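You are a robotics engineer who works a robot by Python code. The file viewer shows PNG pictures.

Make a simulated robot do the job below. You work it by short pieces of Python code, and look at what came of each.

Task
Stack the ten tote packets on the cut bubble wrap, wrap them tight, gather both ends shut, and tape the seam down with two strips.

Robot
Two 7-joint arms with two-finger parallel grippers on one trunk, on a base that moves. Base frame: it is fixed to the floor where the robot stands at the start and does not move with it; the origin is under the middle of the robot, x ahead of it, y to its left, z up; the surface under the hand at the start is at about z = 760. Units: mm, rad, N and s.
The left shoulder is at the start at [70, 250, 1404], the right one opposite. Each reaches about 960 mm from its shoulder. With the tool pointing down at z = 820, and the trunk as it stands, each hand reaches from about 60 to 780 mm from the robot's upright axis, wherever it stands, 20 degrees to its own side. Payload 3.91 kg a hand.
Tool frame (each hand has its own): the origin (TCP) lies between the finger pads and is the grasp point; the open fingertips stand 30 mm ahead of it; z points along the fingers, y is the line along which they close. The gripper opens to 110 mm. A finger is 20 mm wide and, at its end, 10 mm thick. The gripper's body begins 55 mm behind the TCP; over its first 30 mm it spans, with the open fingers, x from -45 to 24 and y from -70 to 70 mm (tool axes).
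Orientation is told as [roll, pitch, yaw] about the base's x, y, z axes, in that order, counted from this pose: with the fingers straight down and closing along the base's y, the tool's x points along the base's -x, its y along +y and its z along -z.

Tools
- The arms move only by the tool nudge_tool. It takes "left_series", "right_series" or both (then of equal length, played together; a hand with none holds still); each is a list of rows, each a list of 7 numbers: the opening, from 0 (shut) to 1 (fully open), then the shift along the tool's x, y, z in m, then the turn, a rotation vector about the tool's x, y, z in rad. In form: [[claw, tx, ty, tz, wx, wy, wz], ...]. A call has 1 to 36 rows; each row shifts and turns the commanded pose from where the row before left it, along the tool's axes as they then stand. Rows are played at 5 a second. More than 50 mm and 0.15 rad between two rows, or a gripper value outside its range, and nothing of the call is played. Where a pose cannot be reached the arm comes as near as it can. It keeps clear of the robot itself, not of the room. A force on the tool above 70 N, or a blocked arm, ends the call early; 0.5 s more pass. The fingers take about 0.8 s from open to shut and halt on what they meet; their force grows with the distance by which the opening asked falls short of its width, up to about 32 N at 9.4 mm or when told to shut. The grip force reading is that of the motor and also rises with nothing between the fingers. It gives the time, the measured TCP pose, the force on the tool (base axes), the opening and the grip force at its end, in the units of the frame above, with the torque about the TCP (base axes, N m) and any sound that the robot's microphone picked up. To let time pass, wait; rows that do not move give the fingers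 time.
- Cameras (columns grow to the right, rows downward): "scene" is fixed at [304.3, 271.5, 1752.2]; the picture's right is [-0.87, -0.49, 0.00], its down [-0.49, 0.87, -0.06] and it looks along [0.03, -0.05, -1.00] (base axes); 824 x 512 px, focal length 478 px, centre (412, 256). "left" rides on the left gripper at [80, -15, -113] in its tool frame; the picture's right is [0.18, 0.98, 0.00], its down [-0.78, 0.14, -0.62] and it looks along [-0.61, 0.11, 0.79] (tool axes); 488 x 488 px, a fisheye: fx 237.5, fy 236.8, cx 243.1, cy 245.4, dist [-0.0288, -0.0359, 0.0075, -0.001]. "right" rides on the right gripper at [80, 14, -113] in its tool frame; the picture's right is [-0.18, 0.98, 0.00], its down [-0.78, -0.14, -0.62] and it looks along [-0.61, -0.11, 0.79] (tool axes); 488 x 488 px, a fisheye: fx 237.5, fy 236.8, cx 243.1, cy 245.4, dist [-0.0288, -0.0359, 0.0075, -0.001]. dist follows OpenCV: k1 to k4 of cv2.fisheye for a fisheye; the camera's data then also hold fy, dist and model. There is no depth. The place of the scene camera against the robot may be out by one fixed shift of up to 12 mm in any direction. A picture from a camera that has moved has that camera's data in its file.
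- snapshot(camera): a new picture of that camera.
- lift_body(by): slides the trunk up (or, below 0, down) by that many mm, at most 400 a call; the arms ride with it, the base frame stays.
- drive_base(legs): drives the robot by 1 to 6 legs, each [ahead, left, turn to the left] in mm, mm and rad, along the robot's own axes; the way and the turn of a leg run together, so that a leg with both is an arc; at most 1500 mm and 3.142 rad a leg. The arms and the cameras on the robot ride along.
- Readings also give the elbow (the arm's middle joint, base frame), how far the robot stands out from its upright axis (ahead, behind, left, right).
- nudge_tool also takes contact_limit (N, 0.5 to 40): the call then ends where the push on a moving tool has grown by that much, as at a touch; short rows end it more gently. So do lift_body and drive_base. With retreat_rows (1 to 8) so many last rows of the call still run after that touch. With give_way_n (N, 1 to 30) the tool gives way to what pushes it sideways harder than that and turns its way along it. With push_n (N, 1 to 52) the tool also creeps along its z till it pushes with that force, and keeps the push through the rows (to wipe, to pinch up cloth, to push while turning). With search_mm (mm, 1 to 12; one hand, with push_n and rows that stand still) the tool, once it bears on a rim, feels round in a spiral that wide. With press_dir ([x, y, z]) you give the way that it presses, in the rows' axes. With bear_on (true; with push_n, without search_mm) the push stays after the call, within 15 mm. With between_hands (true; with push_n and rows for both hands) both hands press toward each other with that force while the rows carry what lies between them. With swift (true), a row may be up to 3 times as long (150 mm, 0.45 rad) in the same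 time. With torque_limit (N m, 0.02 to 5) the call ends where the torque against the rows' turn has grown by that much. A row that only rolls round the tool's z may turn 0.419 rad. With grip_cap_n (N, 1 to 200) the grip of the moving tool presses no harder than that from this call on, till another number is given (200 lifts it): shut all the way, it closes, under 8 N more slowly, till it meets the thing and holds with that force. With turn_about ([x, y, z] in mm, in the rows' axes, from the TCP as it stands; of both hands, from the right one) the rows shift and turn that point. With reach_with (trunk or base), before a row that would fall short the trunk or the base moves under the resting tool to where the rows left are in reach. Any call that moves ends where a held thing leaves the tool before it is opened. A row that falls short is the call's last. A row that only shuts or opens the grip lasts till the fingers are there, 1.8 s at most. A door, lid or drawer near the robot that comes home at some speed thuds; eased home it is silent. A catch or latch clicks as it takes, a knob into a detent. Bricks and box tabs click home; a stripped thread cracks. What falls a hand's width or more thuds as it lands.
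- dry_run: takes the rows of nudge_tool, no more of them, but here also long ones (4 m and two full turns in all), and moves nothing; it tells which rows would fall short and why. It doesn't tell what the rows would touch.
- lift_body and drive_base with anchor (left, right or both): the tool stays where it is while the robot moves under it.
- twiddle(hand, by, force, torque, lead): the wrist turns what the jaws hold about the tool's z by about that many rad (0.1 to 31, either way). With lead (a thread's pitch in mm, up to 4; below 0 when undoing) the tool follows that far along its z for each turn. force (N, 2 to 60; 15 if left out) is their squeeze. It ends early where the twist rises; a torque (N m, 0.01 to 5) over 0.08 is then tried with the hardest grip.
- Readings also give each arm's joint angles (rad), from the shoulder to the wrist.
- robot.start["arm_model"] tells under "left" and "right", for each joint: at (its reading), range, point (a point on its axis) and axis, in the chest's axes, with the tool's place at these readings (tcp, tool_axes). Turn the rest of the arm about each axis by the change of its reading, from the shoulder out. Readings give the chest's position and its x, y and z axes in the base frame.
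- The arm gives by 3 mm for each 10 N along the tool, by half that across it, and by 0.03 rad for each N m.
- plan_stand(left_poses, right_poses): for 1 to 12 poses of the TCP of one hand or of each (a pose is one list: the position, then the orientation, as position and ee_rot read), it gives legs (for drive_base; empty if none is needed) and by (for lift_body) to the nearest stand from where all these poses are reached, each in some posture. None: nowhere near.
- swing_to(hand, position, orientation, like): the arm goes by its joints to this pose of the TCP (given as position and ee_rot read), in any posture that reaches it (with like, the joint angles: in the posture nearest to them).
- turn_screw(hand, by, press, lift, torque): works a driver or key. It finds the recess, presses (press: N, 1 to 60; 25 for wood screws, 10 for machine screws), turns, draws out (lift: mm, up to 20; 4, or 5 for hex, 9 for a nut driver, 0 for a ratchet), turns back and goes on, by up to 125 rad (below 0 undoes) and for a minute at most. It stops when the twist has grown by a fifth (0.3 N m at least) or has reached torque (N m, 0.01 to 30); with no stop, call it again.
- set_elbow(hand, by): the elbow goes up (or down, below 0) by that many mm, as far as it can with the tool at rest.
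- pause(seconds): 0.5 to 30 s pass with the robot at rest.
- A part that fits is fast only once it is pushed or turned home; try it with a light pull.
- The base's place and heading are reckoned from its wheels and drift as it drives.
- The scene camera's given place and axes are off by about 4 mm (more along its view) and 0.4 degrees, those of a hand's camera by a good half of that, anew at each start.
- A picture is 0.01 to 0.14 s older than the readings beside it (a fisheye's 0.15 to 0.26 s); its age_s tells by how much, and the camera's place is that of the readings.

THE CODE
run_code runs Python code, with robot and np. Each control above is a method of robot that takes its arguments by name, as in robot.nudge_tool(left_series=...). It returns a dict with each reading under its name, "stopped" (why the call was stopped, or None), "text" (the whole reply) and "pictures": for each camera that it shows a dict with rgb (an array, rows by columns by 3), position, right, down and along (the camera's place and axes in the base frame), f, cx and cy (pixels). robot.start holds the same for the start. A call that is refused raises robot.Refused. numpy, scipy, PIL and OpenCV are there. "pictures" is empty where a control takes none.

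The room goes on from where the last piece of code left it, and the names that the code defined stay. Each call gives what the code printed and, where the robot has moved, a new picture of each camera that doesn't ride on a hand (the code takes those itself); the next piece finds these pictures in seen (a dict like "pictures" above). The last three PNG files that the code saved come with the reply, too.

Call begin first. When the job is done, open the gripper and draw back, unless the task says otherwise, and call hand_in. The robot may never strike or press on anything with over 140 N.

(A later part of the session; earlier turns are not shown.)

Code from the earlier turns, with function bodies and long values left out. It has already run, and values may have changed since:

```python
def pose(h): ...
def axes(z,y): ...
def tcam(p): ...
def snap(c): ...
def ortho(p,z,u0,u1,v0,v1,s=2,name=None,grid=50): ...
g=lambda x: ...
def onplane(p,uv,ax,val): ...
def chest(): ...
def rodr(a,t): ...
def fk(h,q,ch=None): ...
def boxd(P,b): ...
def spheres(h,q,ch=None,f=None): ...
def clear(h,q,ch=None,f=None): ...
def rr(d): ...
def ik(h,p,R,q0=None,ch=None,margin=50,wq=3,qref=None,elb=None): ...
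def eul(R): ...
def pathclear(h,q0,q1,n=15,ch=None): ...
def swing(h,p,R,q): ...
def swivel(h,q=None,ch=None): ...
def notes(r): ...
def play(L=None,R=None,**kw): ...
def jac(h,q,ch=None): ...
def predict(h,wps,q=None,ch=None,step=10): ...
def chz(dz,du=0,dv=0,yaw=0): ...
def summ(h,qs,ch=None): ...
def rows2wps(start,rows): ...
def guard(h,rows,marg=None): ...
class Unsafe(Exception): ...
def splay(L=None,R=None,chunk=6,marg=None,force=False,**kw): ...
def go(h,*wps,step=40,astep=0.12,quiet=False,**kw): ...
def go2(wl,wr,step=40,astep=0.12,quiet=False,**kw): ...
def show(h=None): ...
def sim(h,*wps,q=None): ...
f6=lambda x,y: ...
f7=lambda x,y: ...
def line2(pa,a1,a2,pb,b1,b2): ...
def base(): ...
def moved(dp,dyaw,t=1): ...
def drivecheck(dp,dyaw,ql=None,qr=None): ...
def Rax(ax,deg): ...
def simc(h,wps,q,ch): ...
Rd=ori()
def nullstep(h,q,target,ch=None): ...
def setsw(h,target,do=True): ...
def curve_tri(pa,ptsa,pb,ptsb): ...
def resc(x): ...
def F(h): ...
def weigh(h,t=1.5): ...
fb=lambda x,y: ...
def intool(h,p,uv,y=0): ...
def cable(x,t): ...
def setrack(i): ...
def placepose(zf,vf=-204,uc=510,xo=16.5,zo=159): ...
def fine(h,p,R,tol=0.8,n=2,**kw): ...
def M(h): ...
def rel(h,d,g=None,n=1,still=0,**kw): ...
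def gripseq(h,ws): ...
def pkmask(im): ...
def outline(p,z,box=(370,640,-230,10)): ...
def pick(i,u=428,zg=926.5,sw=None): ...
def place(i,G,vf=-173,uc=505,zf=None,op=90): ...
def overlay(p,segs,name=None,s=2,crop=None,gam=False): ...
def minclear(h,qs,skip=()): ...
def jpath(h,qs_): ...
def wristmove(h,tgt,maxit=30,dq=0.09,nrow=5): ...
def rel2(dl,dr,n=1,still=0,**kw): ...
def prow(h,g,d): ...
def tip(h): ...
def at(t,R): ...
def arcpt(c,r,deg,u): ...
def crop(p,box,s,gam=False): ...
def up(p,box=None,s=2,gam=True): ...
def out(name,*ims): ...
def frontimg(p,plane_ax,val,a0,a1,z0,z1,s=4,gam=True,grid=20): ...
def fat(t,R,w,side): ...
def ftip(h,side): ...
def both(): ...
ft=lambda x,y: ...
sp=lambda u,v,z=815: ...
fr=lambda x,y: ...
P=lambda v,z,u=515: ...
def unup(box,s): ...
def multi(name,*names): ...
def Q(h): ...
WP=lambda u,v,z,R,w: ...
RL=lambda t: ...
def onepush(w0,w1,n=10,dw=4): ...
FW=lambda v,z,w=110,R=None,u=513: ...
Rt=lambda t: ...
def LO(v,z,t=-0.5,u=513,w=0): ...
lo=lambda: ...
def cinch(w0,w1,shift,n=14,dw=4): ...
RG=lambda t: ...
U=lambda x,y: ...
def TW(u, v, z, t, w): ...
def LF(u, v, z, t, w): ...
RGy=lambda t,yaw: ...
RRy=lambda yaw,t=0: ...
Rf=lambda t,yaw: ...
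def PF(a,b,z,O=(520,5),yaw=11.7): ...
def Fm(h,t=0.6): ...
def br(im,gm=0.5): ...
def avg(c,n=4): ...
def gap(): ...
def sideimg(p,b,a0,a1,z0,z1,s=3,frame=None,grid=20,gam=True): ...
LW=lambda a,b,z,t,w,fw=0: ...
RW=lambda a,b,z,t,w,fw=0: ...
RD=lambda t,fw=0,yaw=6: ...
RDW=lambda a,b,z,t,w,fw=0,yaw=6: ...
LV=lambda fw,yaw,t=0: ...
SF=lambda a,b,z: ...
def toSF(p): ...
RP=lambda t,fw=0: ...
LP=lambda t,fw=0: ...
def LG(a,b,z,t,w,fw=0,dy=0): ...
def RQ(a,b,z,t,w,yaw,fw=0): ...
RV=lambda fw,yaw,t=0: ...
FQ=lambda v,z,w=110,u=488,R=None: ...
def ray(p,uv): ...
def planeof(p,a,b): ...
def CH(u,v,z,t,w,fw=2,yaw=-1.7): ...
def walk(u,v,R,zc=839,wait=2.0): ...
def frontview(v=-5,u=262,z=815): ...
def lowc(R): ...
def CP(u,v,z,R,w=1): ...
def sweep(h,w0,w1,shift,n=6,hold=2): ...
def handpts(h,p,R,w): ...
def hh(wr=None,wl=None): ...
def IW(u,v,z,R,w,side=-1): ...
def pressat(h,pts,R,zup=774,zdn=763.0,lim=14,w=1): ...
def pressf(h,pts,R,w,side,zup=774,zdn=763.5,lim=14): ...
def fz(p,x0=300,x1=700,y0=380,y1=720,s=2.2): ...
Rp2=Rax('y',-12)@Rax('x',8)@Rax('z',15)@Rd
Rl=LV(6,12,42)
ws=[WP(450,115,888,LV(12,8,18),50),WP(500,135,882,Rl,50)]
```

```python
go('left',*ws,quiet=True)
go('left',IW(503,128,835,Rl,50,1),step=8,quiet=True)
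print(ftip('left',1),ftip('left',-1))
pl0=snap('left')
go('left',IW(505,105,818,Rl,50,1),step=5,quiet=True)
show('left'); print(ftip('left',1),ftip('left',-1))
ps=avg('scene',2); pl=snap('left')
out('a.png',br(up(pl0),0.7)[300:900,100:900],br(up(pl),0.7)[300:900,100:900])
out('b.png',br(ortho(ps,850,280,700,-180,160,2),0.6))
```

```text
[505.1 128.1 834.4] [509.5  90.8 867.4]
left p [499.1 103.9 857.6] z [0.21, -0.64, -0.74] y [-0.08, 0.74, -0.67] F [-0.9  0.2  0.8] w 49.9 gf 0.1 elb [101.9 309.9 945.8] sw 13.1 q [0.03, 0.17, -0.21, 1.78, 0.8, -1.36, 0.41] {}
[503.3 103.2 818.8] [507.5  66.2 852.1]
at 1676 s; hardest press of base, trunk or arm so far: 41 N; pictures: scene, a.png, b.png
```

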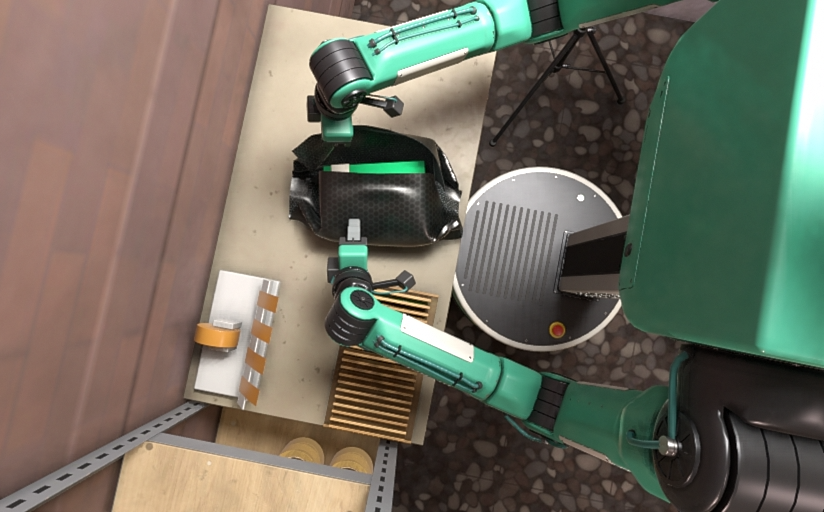

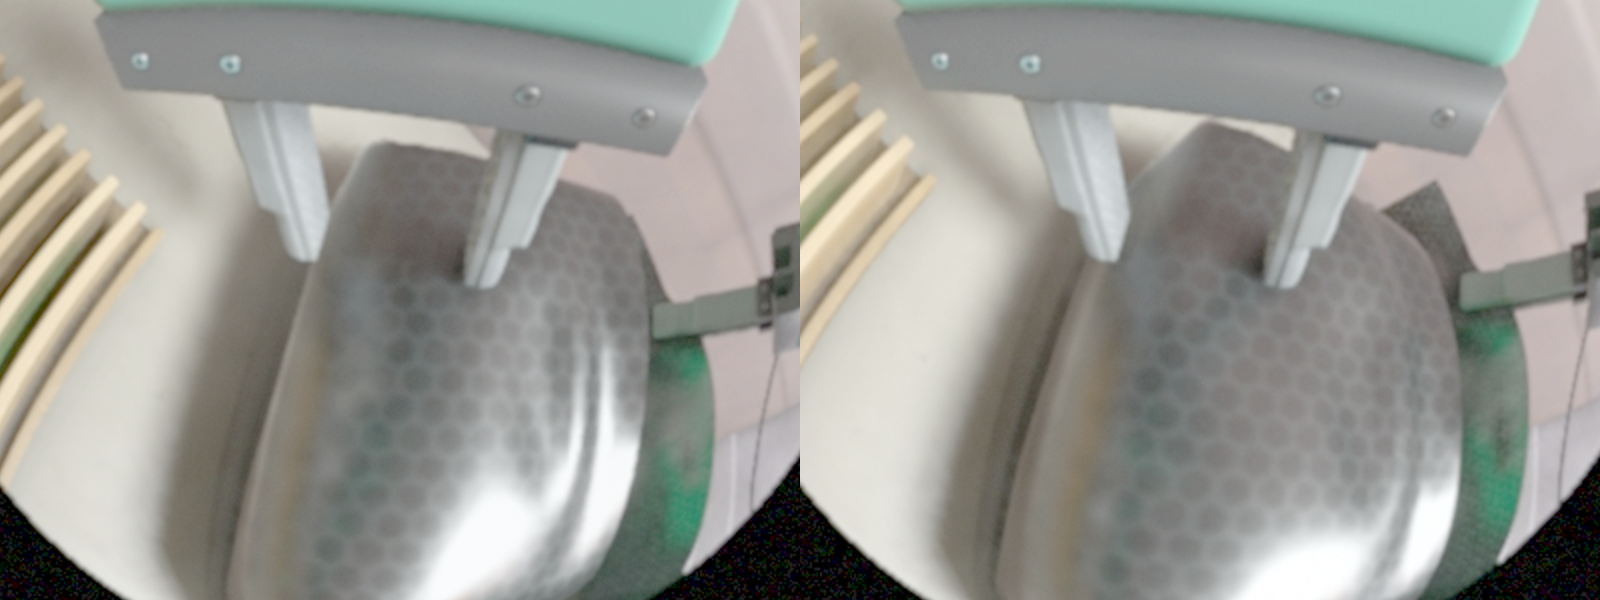

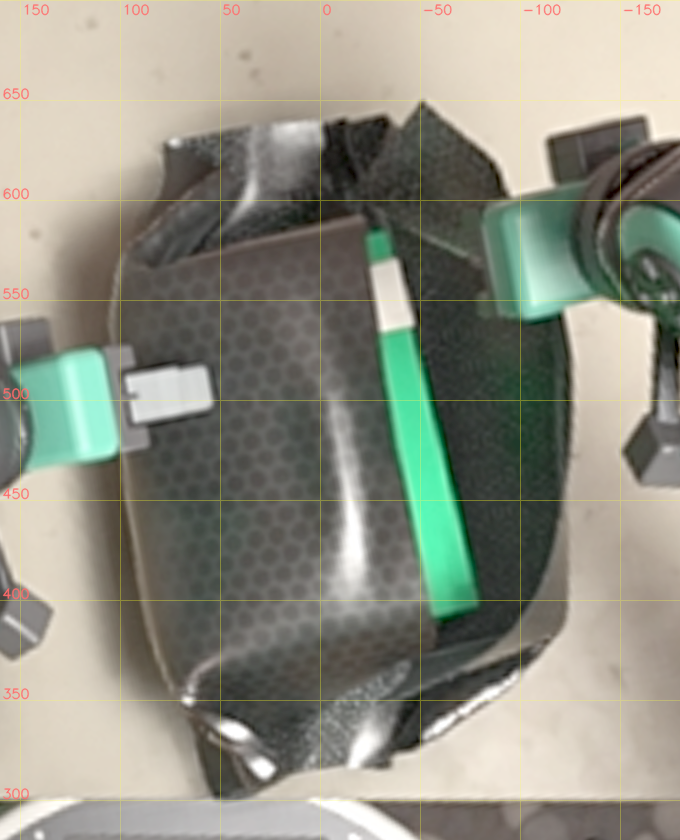

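```python
go('left',IW(507,88,806,Rl,50,1),step=4,quiet=True)
show('left'); print(ftip('left',1),ftip('left',-1))
ps=avg('scene',2); pl=snap('left'); pr=snap('right')
out('a.png',br(up(pl),0.7)[300:950,100:900],br(up(pr),0.7)[300:950,0:800])
out('b.png',br(ortho(ps,840,280,700,-180,160,2),0.6))
```

```text
left p [503.   91.1 845.1] z [0.22, -0.63, -0.74] y [-0.09, 0.74, -0.66] F [0.  0.1 0. ] w 50.0 gf 0.1 elb [101.8 302.3 944.9] sw 11.5 q [0.03, 0.14, -0.24, 1.74, 0.76, -1.33, 0.41] {'rack': 78, 'divid': 78}
[507.3  90.7 806.3] [511.7  53.5 839.4]
at 1678 s; hardest press of base, trunk or arm so far: 41 N; pictures: scene, a.png, b.png
```

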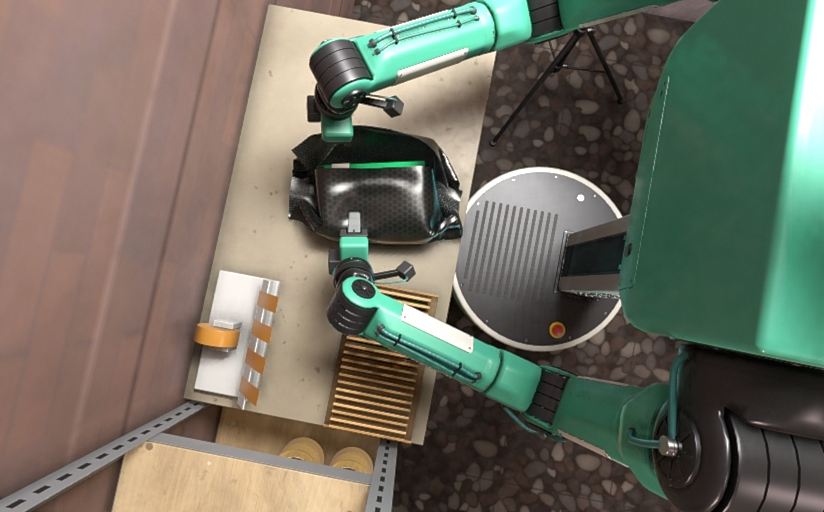

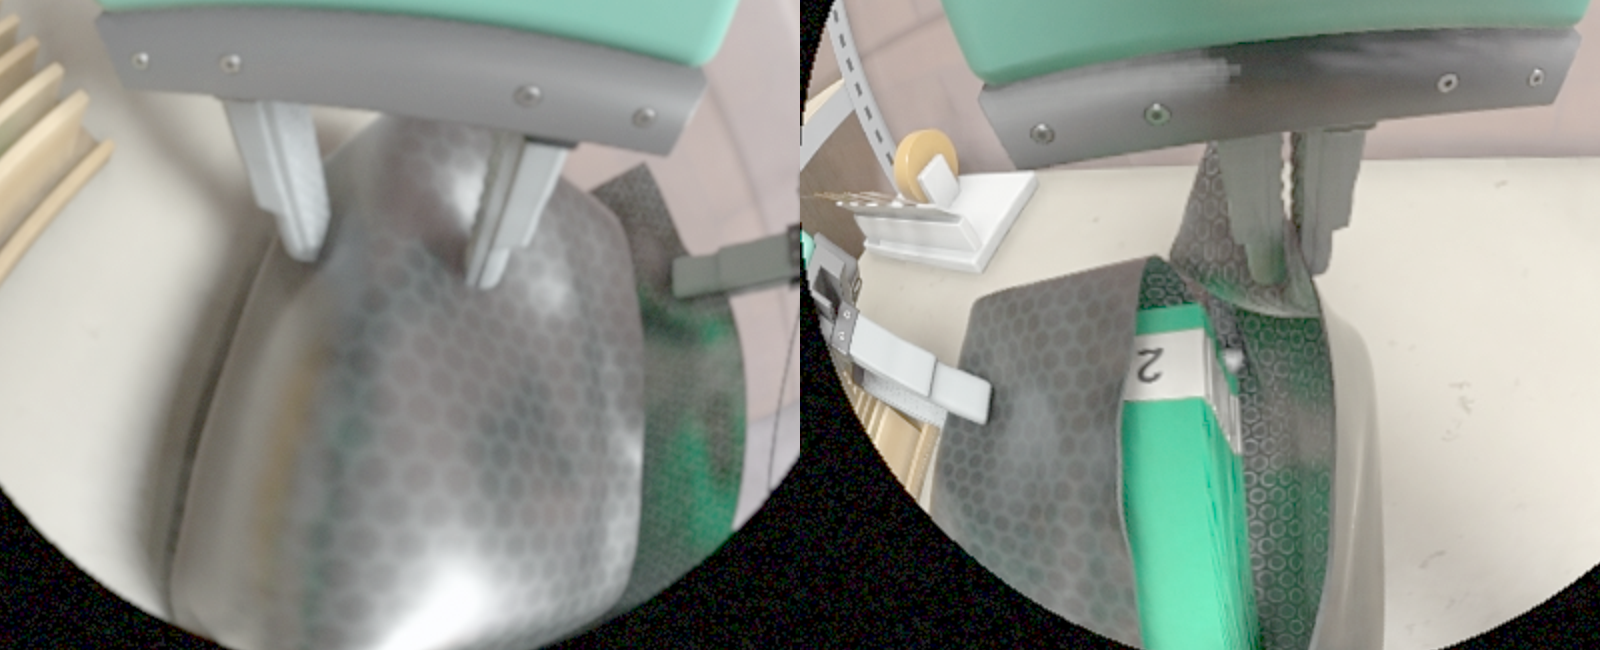

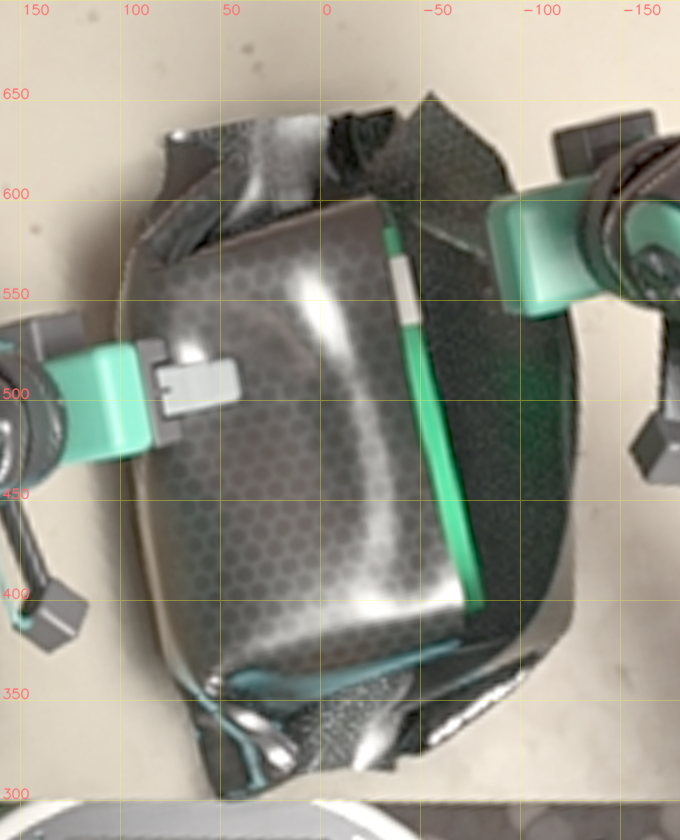

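```python
Rp3=Rax('y',-12)@Rax('x',4)@Rax('z',28)@Rd
w=WP(592,-30,868,Rp3,0)
print(hh(w,(*pose('left'),50)))
go('right',WP(590,-58,878,Rp2,0),w,step=8,astep=0.06,quiet=True)
ps=avg('scene',2); pl=snap('left'); pr=snap('right')
out('a.png',br(up(pl),0.7)[300:950,100:950],br(up(pr),0.7)[300:950,0:800])
out('b.png',br(ortho(ps,840,280,700,-180,160,2),0.6))
```

```text
58
at 1681 s; hardest press of base, trunk or arm so far: 41 N; pictures: scene, a.png, b.png
```

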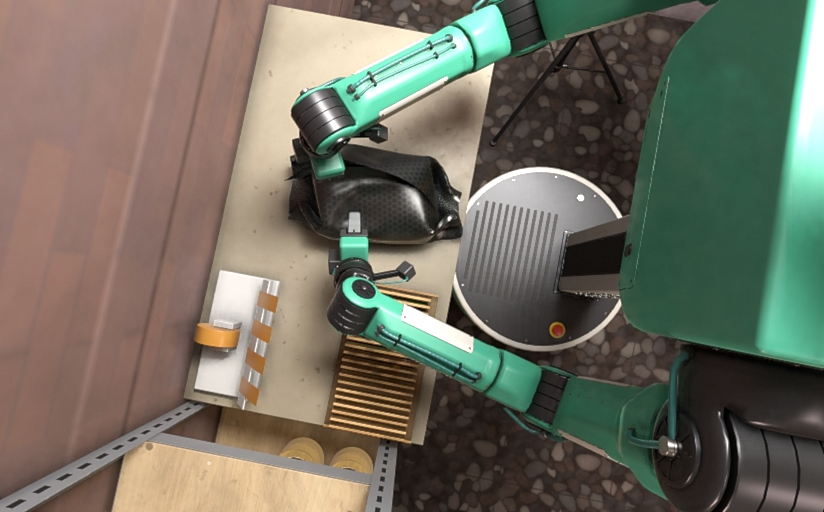

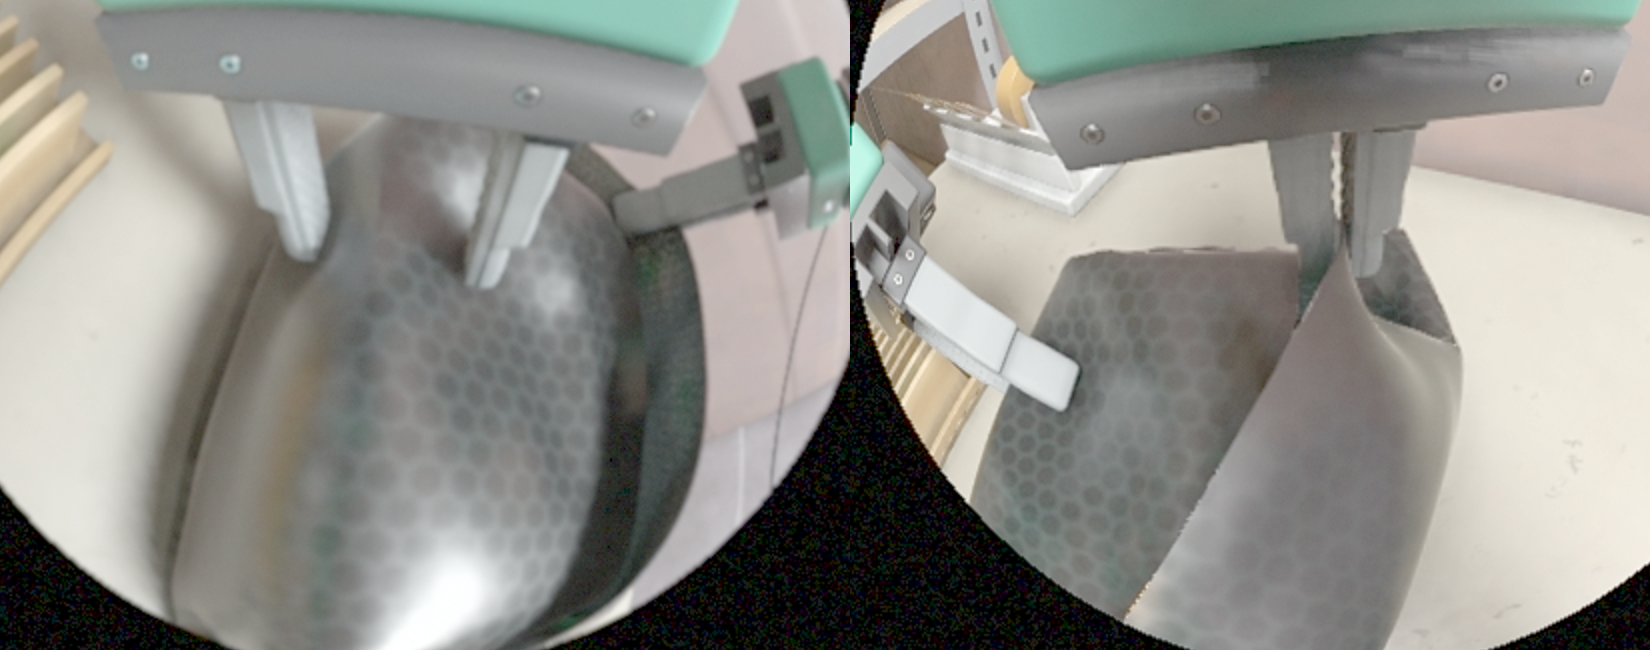

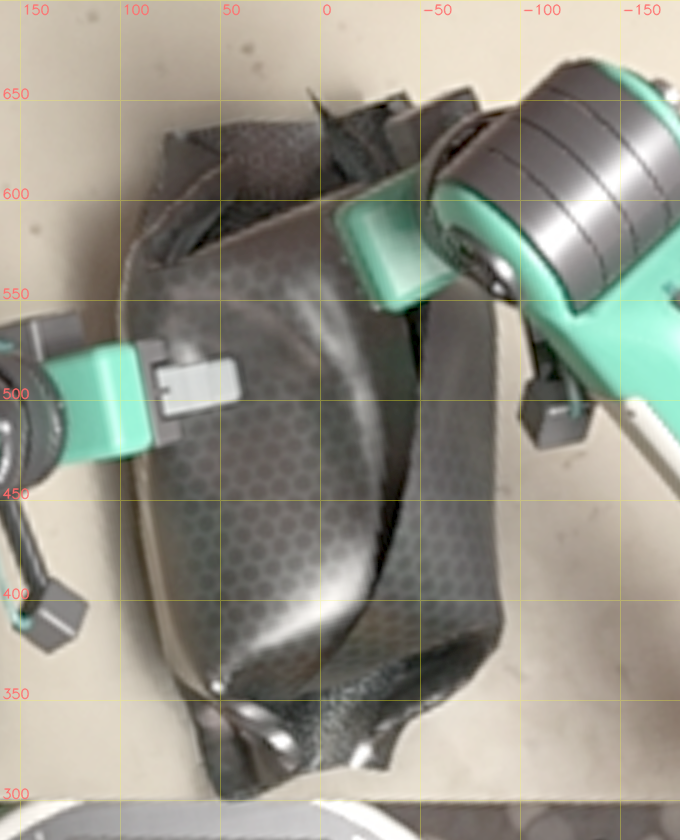

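```python
Rp4=Rax('y',-12)@Rax('x',2)@Rax('z',45)@Rd
w=WP(592,-3,858,Rp4,0)
print(hh(w,(*pose('left'),50)))
go('right',WP(594,-30,880,Rp3,0),WP(594,-8,876,Rp4,0),w,step=7,astep=0.06,quiet=True)
ps=avg('scene',2); pl=snap('left'); pr=snap('right')
out('a.png',br(up(pl),0.7)[300:950,100:950],br(up(pr),0.7)[300:950,0:800])
out('b.png',br(ortho(ps,840,280,700,-180,160,2),0.6))
show('right')
```

```text
27
right p [586.5  -4.1 887.7] z [0.21, 0.04, -0.98] y [-0.7, 0.71, -0.12] F [-0.4 -0.5  0.2] w 4.2 gf 10.2 elb [ 304.5 -287.  1015.1] sw 33.8 q [0.59, 0.13, -0.88, 1.49, 0.4, -1.61, 0.07] {'soft': 72}
at 1684 s; hardest press of base, trunk or arm so far: 41 N; pictures: scene, a.png, b.png
```

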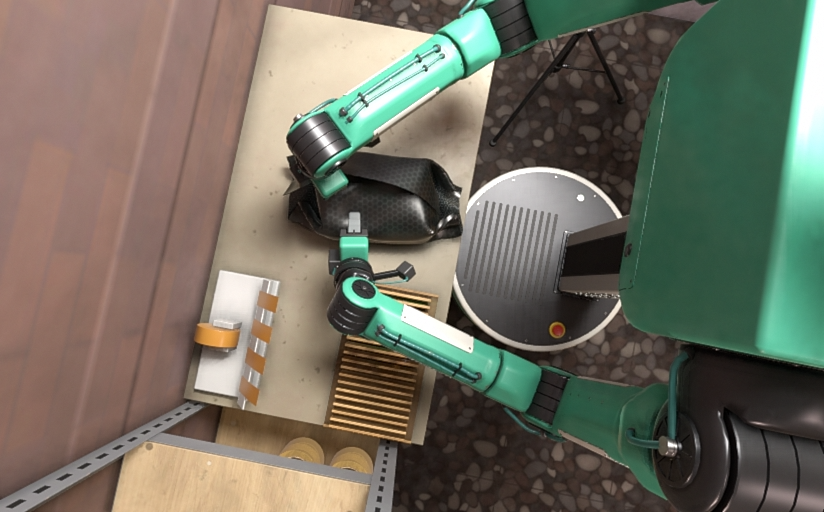

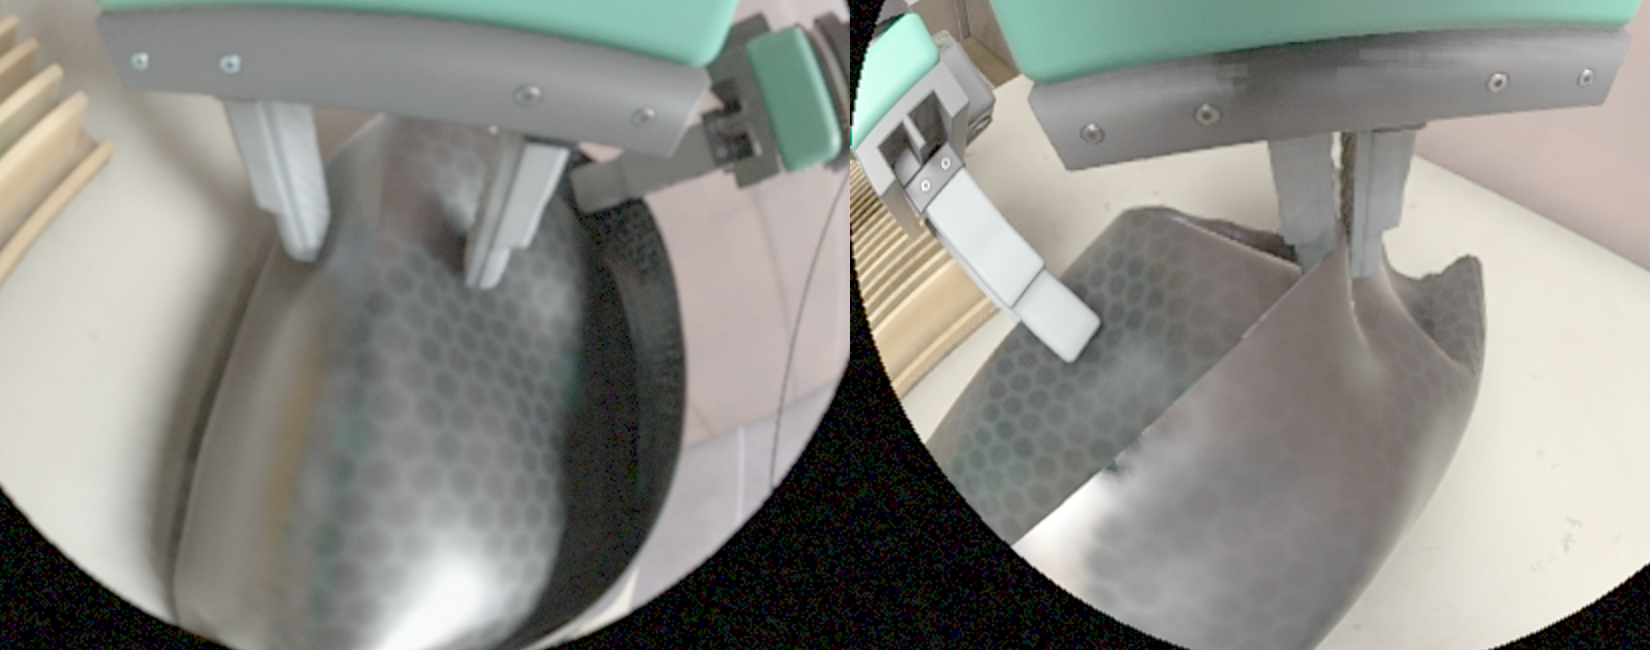

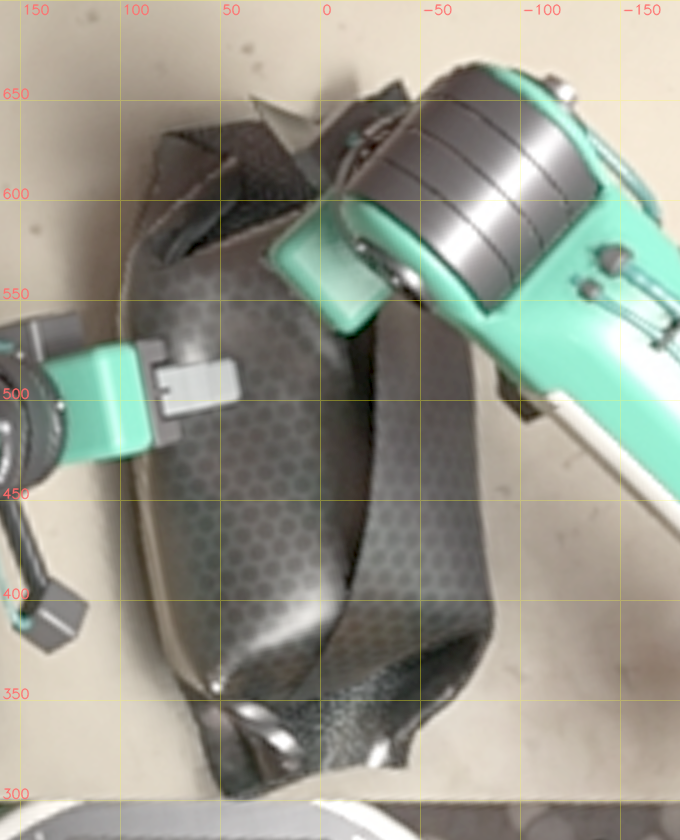

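```python
gripseq('right',[16,16])
go('right',WP(590,-12,880,Rp4,16),WP(585,-22,905,Rp4,16),WP(585,-30,930,Rp4,16),step=8,quiet=True)
ps=avg('scene',2); pl=snap('left'); pr=snap('right')
out('a.png',br(up(pl),0.7)[300:950,100:950],br(up(pr),0.7)[300:950,0:800])
out('b.png',br(ortho(ps,840,280,700,-180,160,2),0.6))
```

```text
at 1688 s; hardest press of base, trunk or arm so far: 41 N; pictures: scene, a.png, b.png
```

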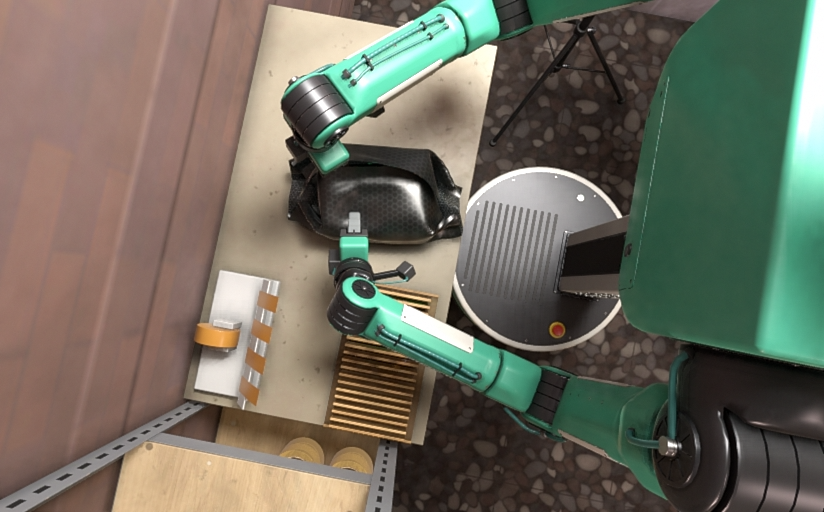

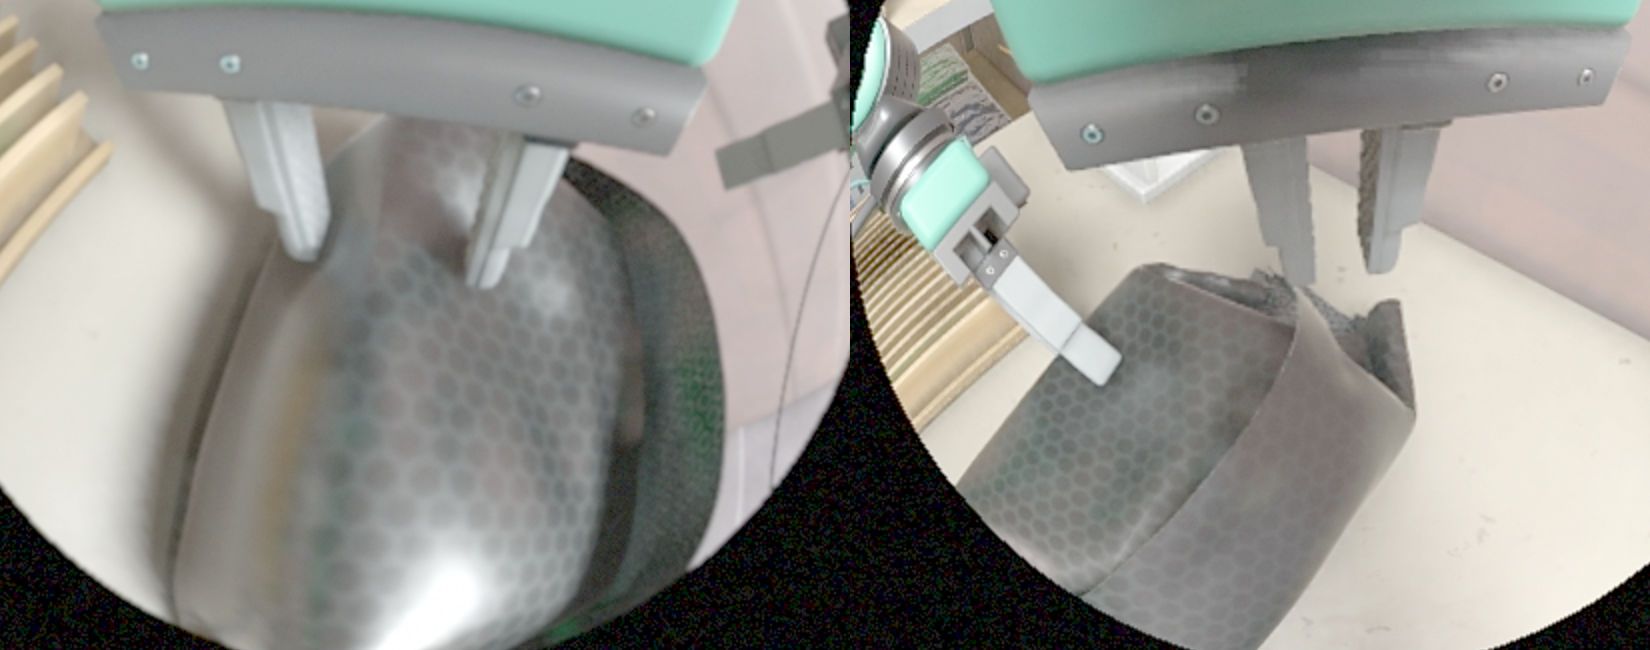

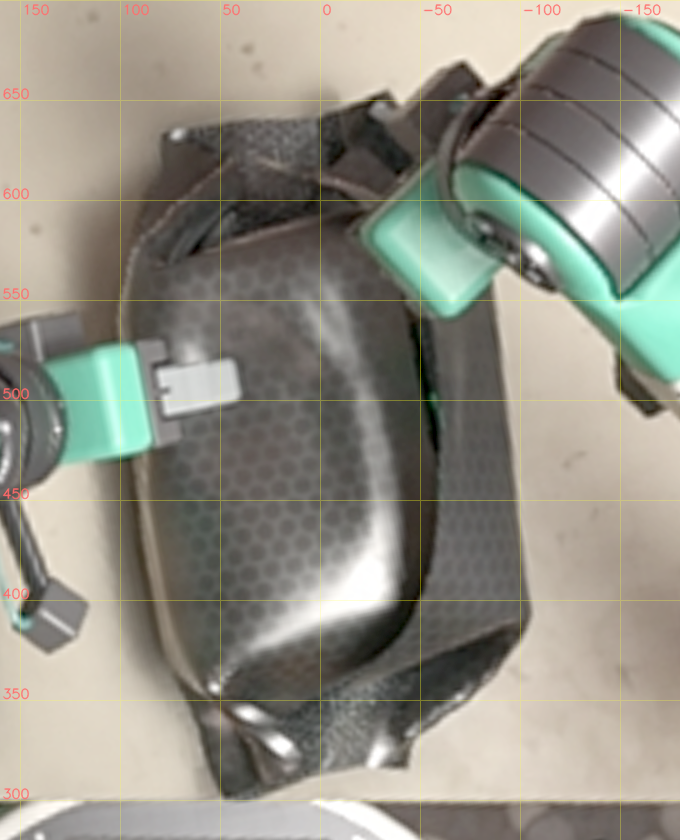

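```python
Rs=RV(6,13,50)
go('right',WP(580,-100,925,RV(10,20,25),55),quiet=True)
setsw('right',8)
ws=[WP(530,-125,890,Rs,55),IW(497,-100,872,Rs,55,1)]
sim('right',*ws,IW(478,-35,842,Rs,55,1))
go('right',*ws)
print(ftip('right',1),ftip('right',-1))
ps=avg('scene',2); pr=snap('right')
out('a.png',br(up(pr),0.7)[300:950,0:900],br(ortho(ps,840,280,700,-180,160,1.6),0.6))
```

```text
right swivel 14.5 dz -19.3
right {'table': 118, 'soft': 67, 'soft2': 91, 'cable': 75} lim [1.28, 0.44, 2.29, 0.86, 1.83, 0.19, 2.92] q [0.13, 0.03, -0.12, 1.54, 0.93, -1.65, -0.08] elb [ 140.  -262.7  946.3] 3.6
right p [ 507.4 -140.4  872.2] z [-0.11, 0.76, -0.64] y [-0.23, 0.61, 0.76] F [-0.6 -0.2  0. ] w 55.0 gf 0.1 elb [ 161.7 -332.8  959.3] sw 16.8 q [0.18, 0.21, -0.14, 1.57, 1.12, -1.66, -0.02] {'soft': 50, 'cable': 77}
[ 497.9 -100.9  874. ] [ 510.3 -134.2  832.1]
at 1692 s; hardest press of base, trunk or arm so far: 41 N; pictures: scene, a.png
```

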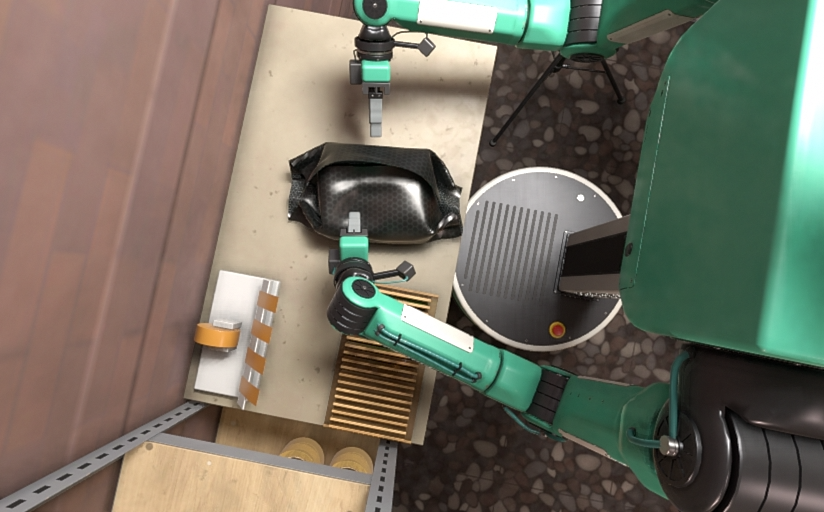

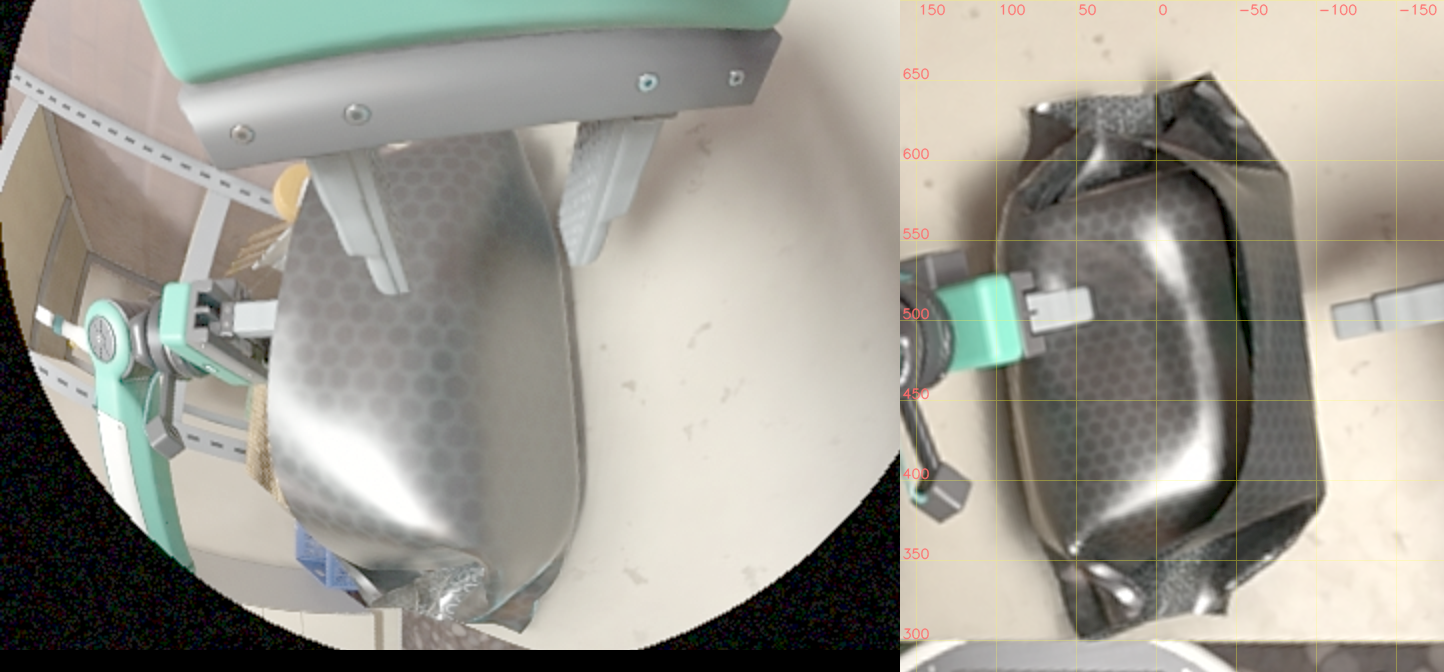

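```python
go('right',IW(488,-62,866,Rs,55,1),IW(483,-42,852,Rs,55,1),step=6,quiet=True)
ps1=avg('scene',2)
go('right',IW(481,-33,844,Rs,55,1),step=3,quiet=True)
show()
print(ftip('right',1),ftip('right',-1))
ps=avg('scene',2); pr=snap('right'); pl=snap('left')
out('a.png',br(up(pl),0.7)[300:950,100:950],br(up(pr),0.7)[300:950,0:900])
out('b.png',br(ortho(ps1,840,280,700,-150,160,2),0.6),br(ortho(ps,840,280,700,-150,160,2),0.6))
```

```text
left p [503.   90.9 845.3] z [0.22, -0.63, -0.74] y [-0.09, 0.75, -0.66] F [ 0.3 -0.1  0.2] w 49.9 gf 0.0 elb [103.6 302.2 944.6] sw 11.5 q [0.03, 0.14, -0.24, 1.74, 0.76, -1.32, 0.41] {'rack': 78, 'divid': 78}
right p [492.3 -73.4 842.5] z [-0.11, 0.76, -0.64] y [-0.22, 0.61, 0.76] F [ 0.6 -0.6  0.3] w 55.0 gf 0.1 elb [ 149.9 -299.3  952.2] sw 12.0 q [0.15, 0.13, -0.23, 1.54, 1.03, -1.57, -0.01] {'soft': 63}
[482.8 -33.8 844.2] [495.1 -67.3 802.4]
at 1696 s; hardest press of base, trunk or arm so far: 41 N; pictures: scene, a.png, b.png
```

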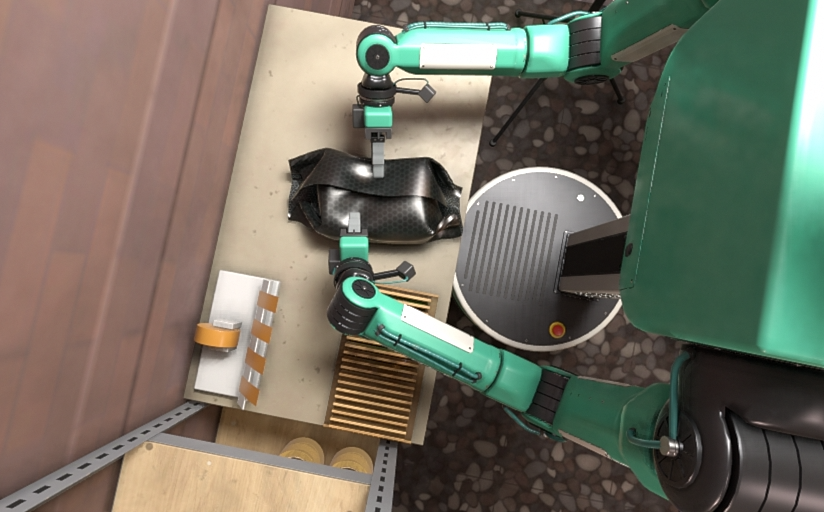

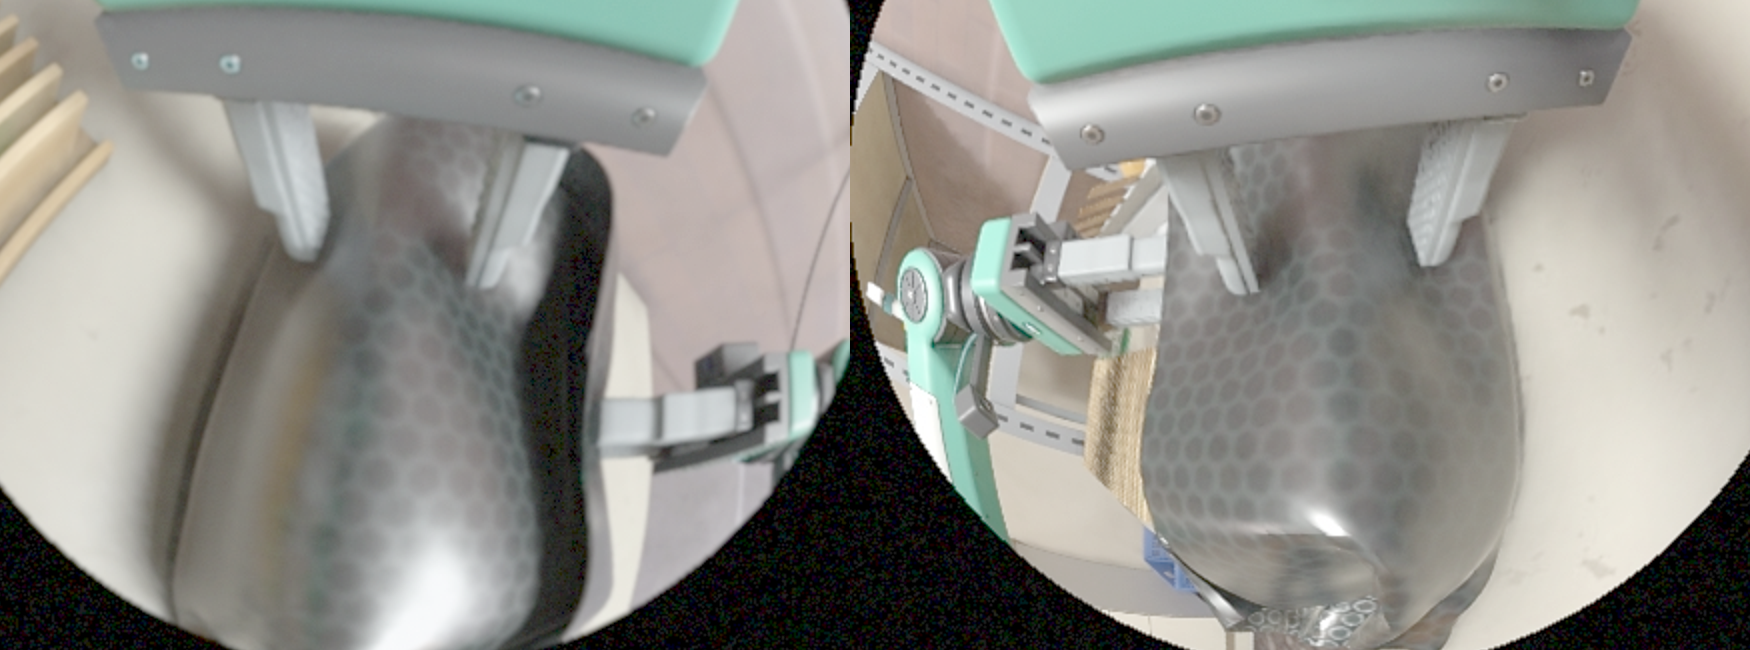

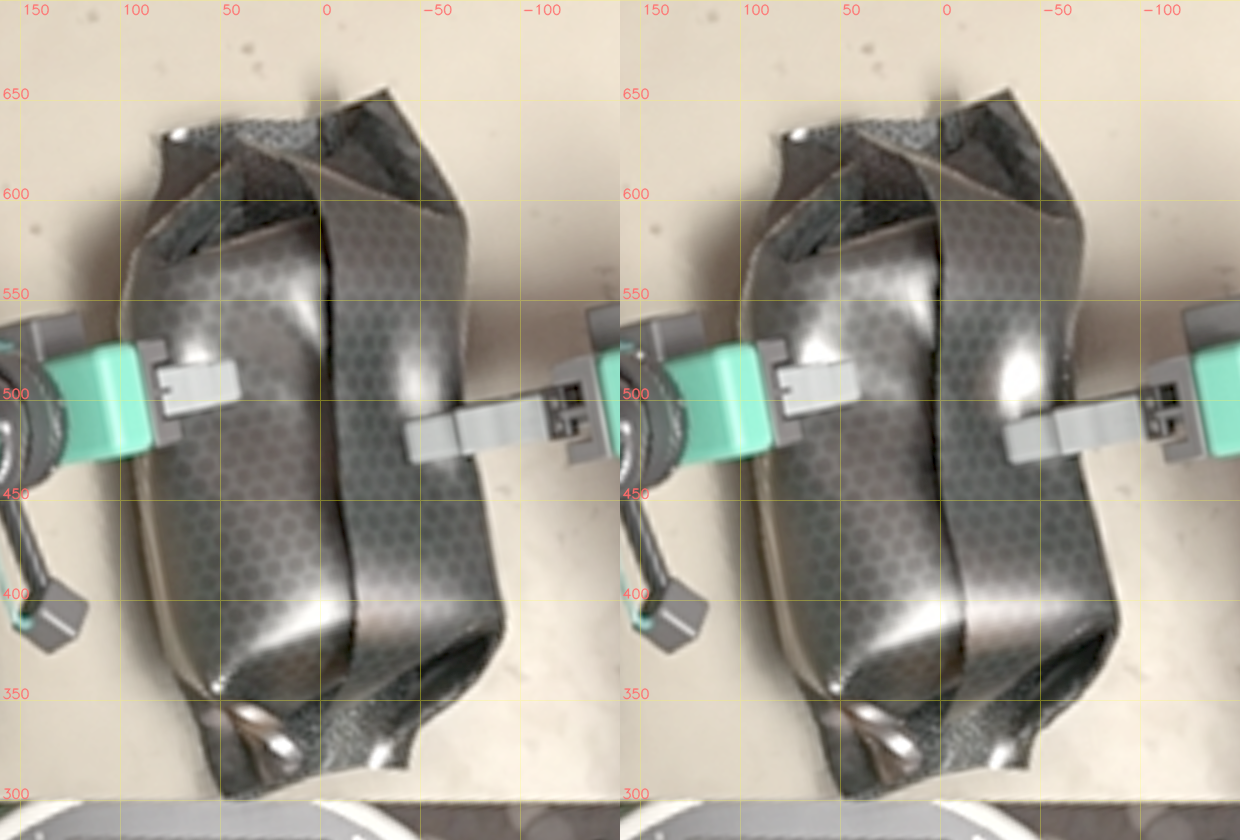

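```python
Rs2=RV(6,13,37)
go('right',IW(479,-20,845,RV(6,13,43),68,1),IW(476,-3,842,Rs2,79,1),step=4,astep=0.03,quiet=True)
rel('right',(0,0,0),still=2)
show('right')
print(ftip('right',1),ftip('right',-1))
ps=avg('scene',2); pr=snap('right'); pl=snap('left')
out('a.png',br(up(pl),0.7)[300:950,100:950],br(up(pr),0.7)[300:950,0:900])
out('b.png',br(ortho(ps,840,280,700,-150,160,2),0.6))
```

```text
right p [487.1 -50.7 842.3] z [-0.06, 0.6, -0.8] y [-0.24, 0.77, 0.6] F [ 0.4 -1.4  0.8] w 78.9 gf 0.2 elb [ 147.7 -290.8  950.9] sw 12.3 q [0.15, 0.12, -0.35, 1.64, 0.79, -1.55, 0.15] {'soft': 65}
[475.8  -2.4 842. ] [494.8 -62.8 794.9]
at 1700 s; hardest press of base, trunk or arm so far: 41 N; pictures: scene, a.png, b.png
```

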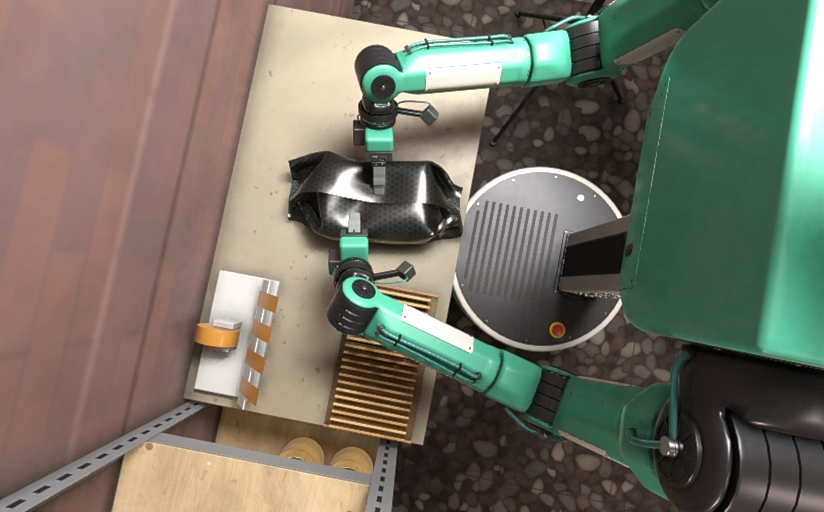

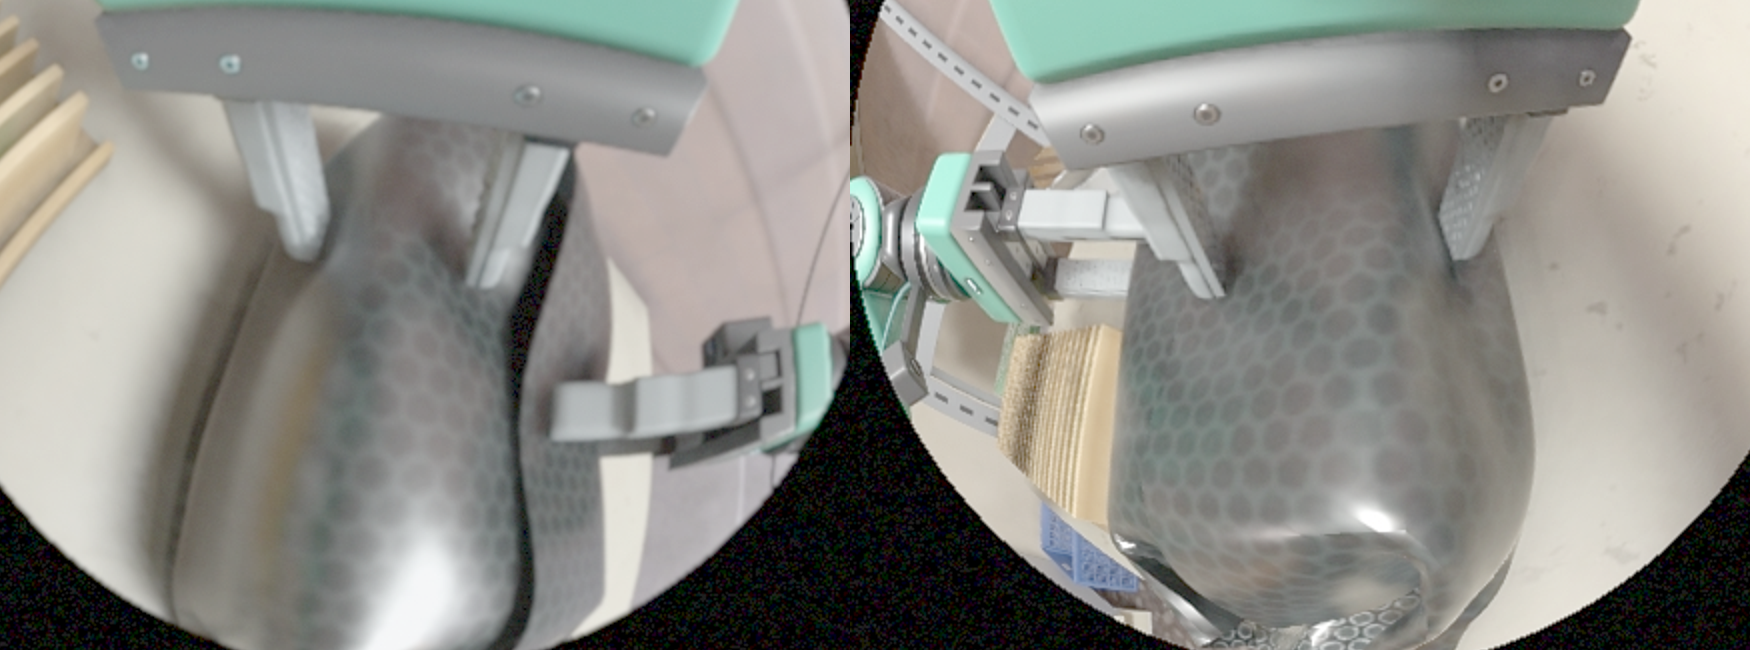

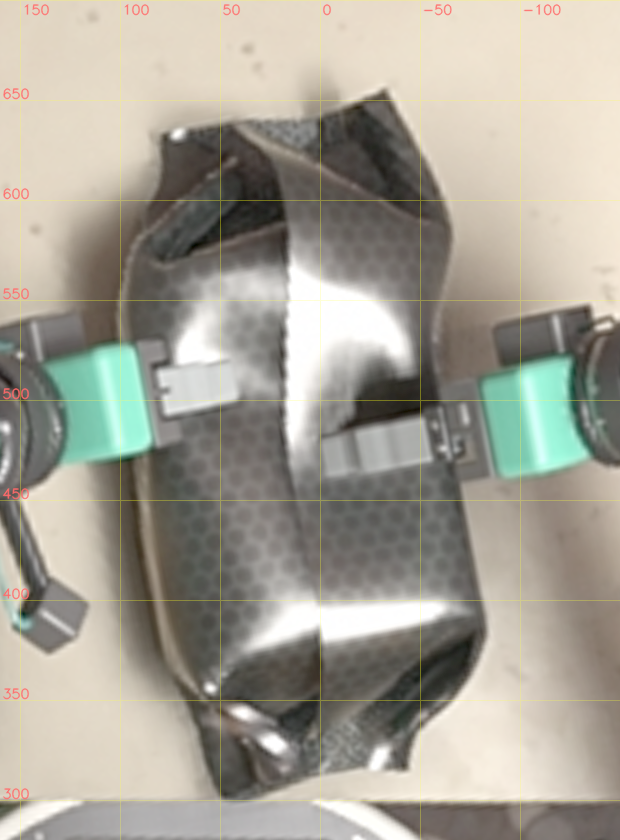

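```python
go('left',IW(503,112,826,Rl,50,1),IW(503,135,855,Rl,50,1),step=7,quiet=True)
rel('left',(0,0,0),still=2)
ps=avg('scene',2); pl=snap('left')
out('a.png',br(up(pl),0.7)[300:950,100:950],br(ortho(ps,840,280,700,-150,160,2),0.6))
print(F('right'))
```

```text
[0.  0.4 0.4]
at 1703 s; hardest press of base, trunk or arm so far: 41 N; pictures: scene, a.png
```

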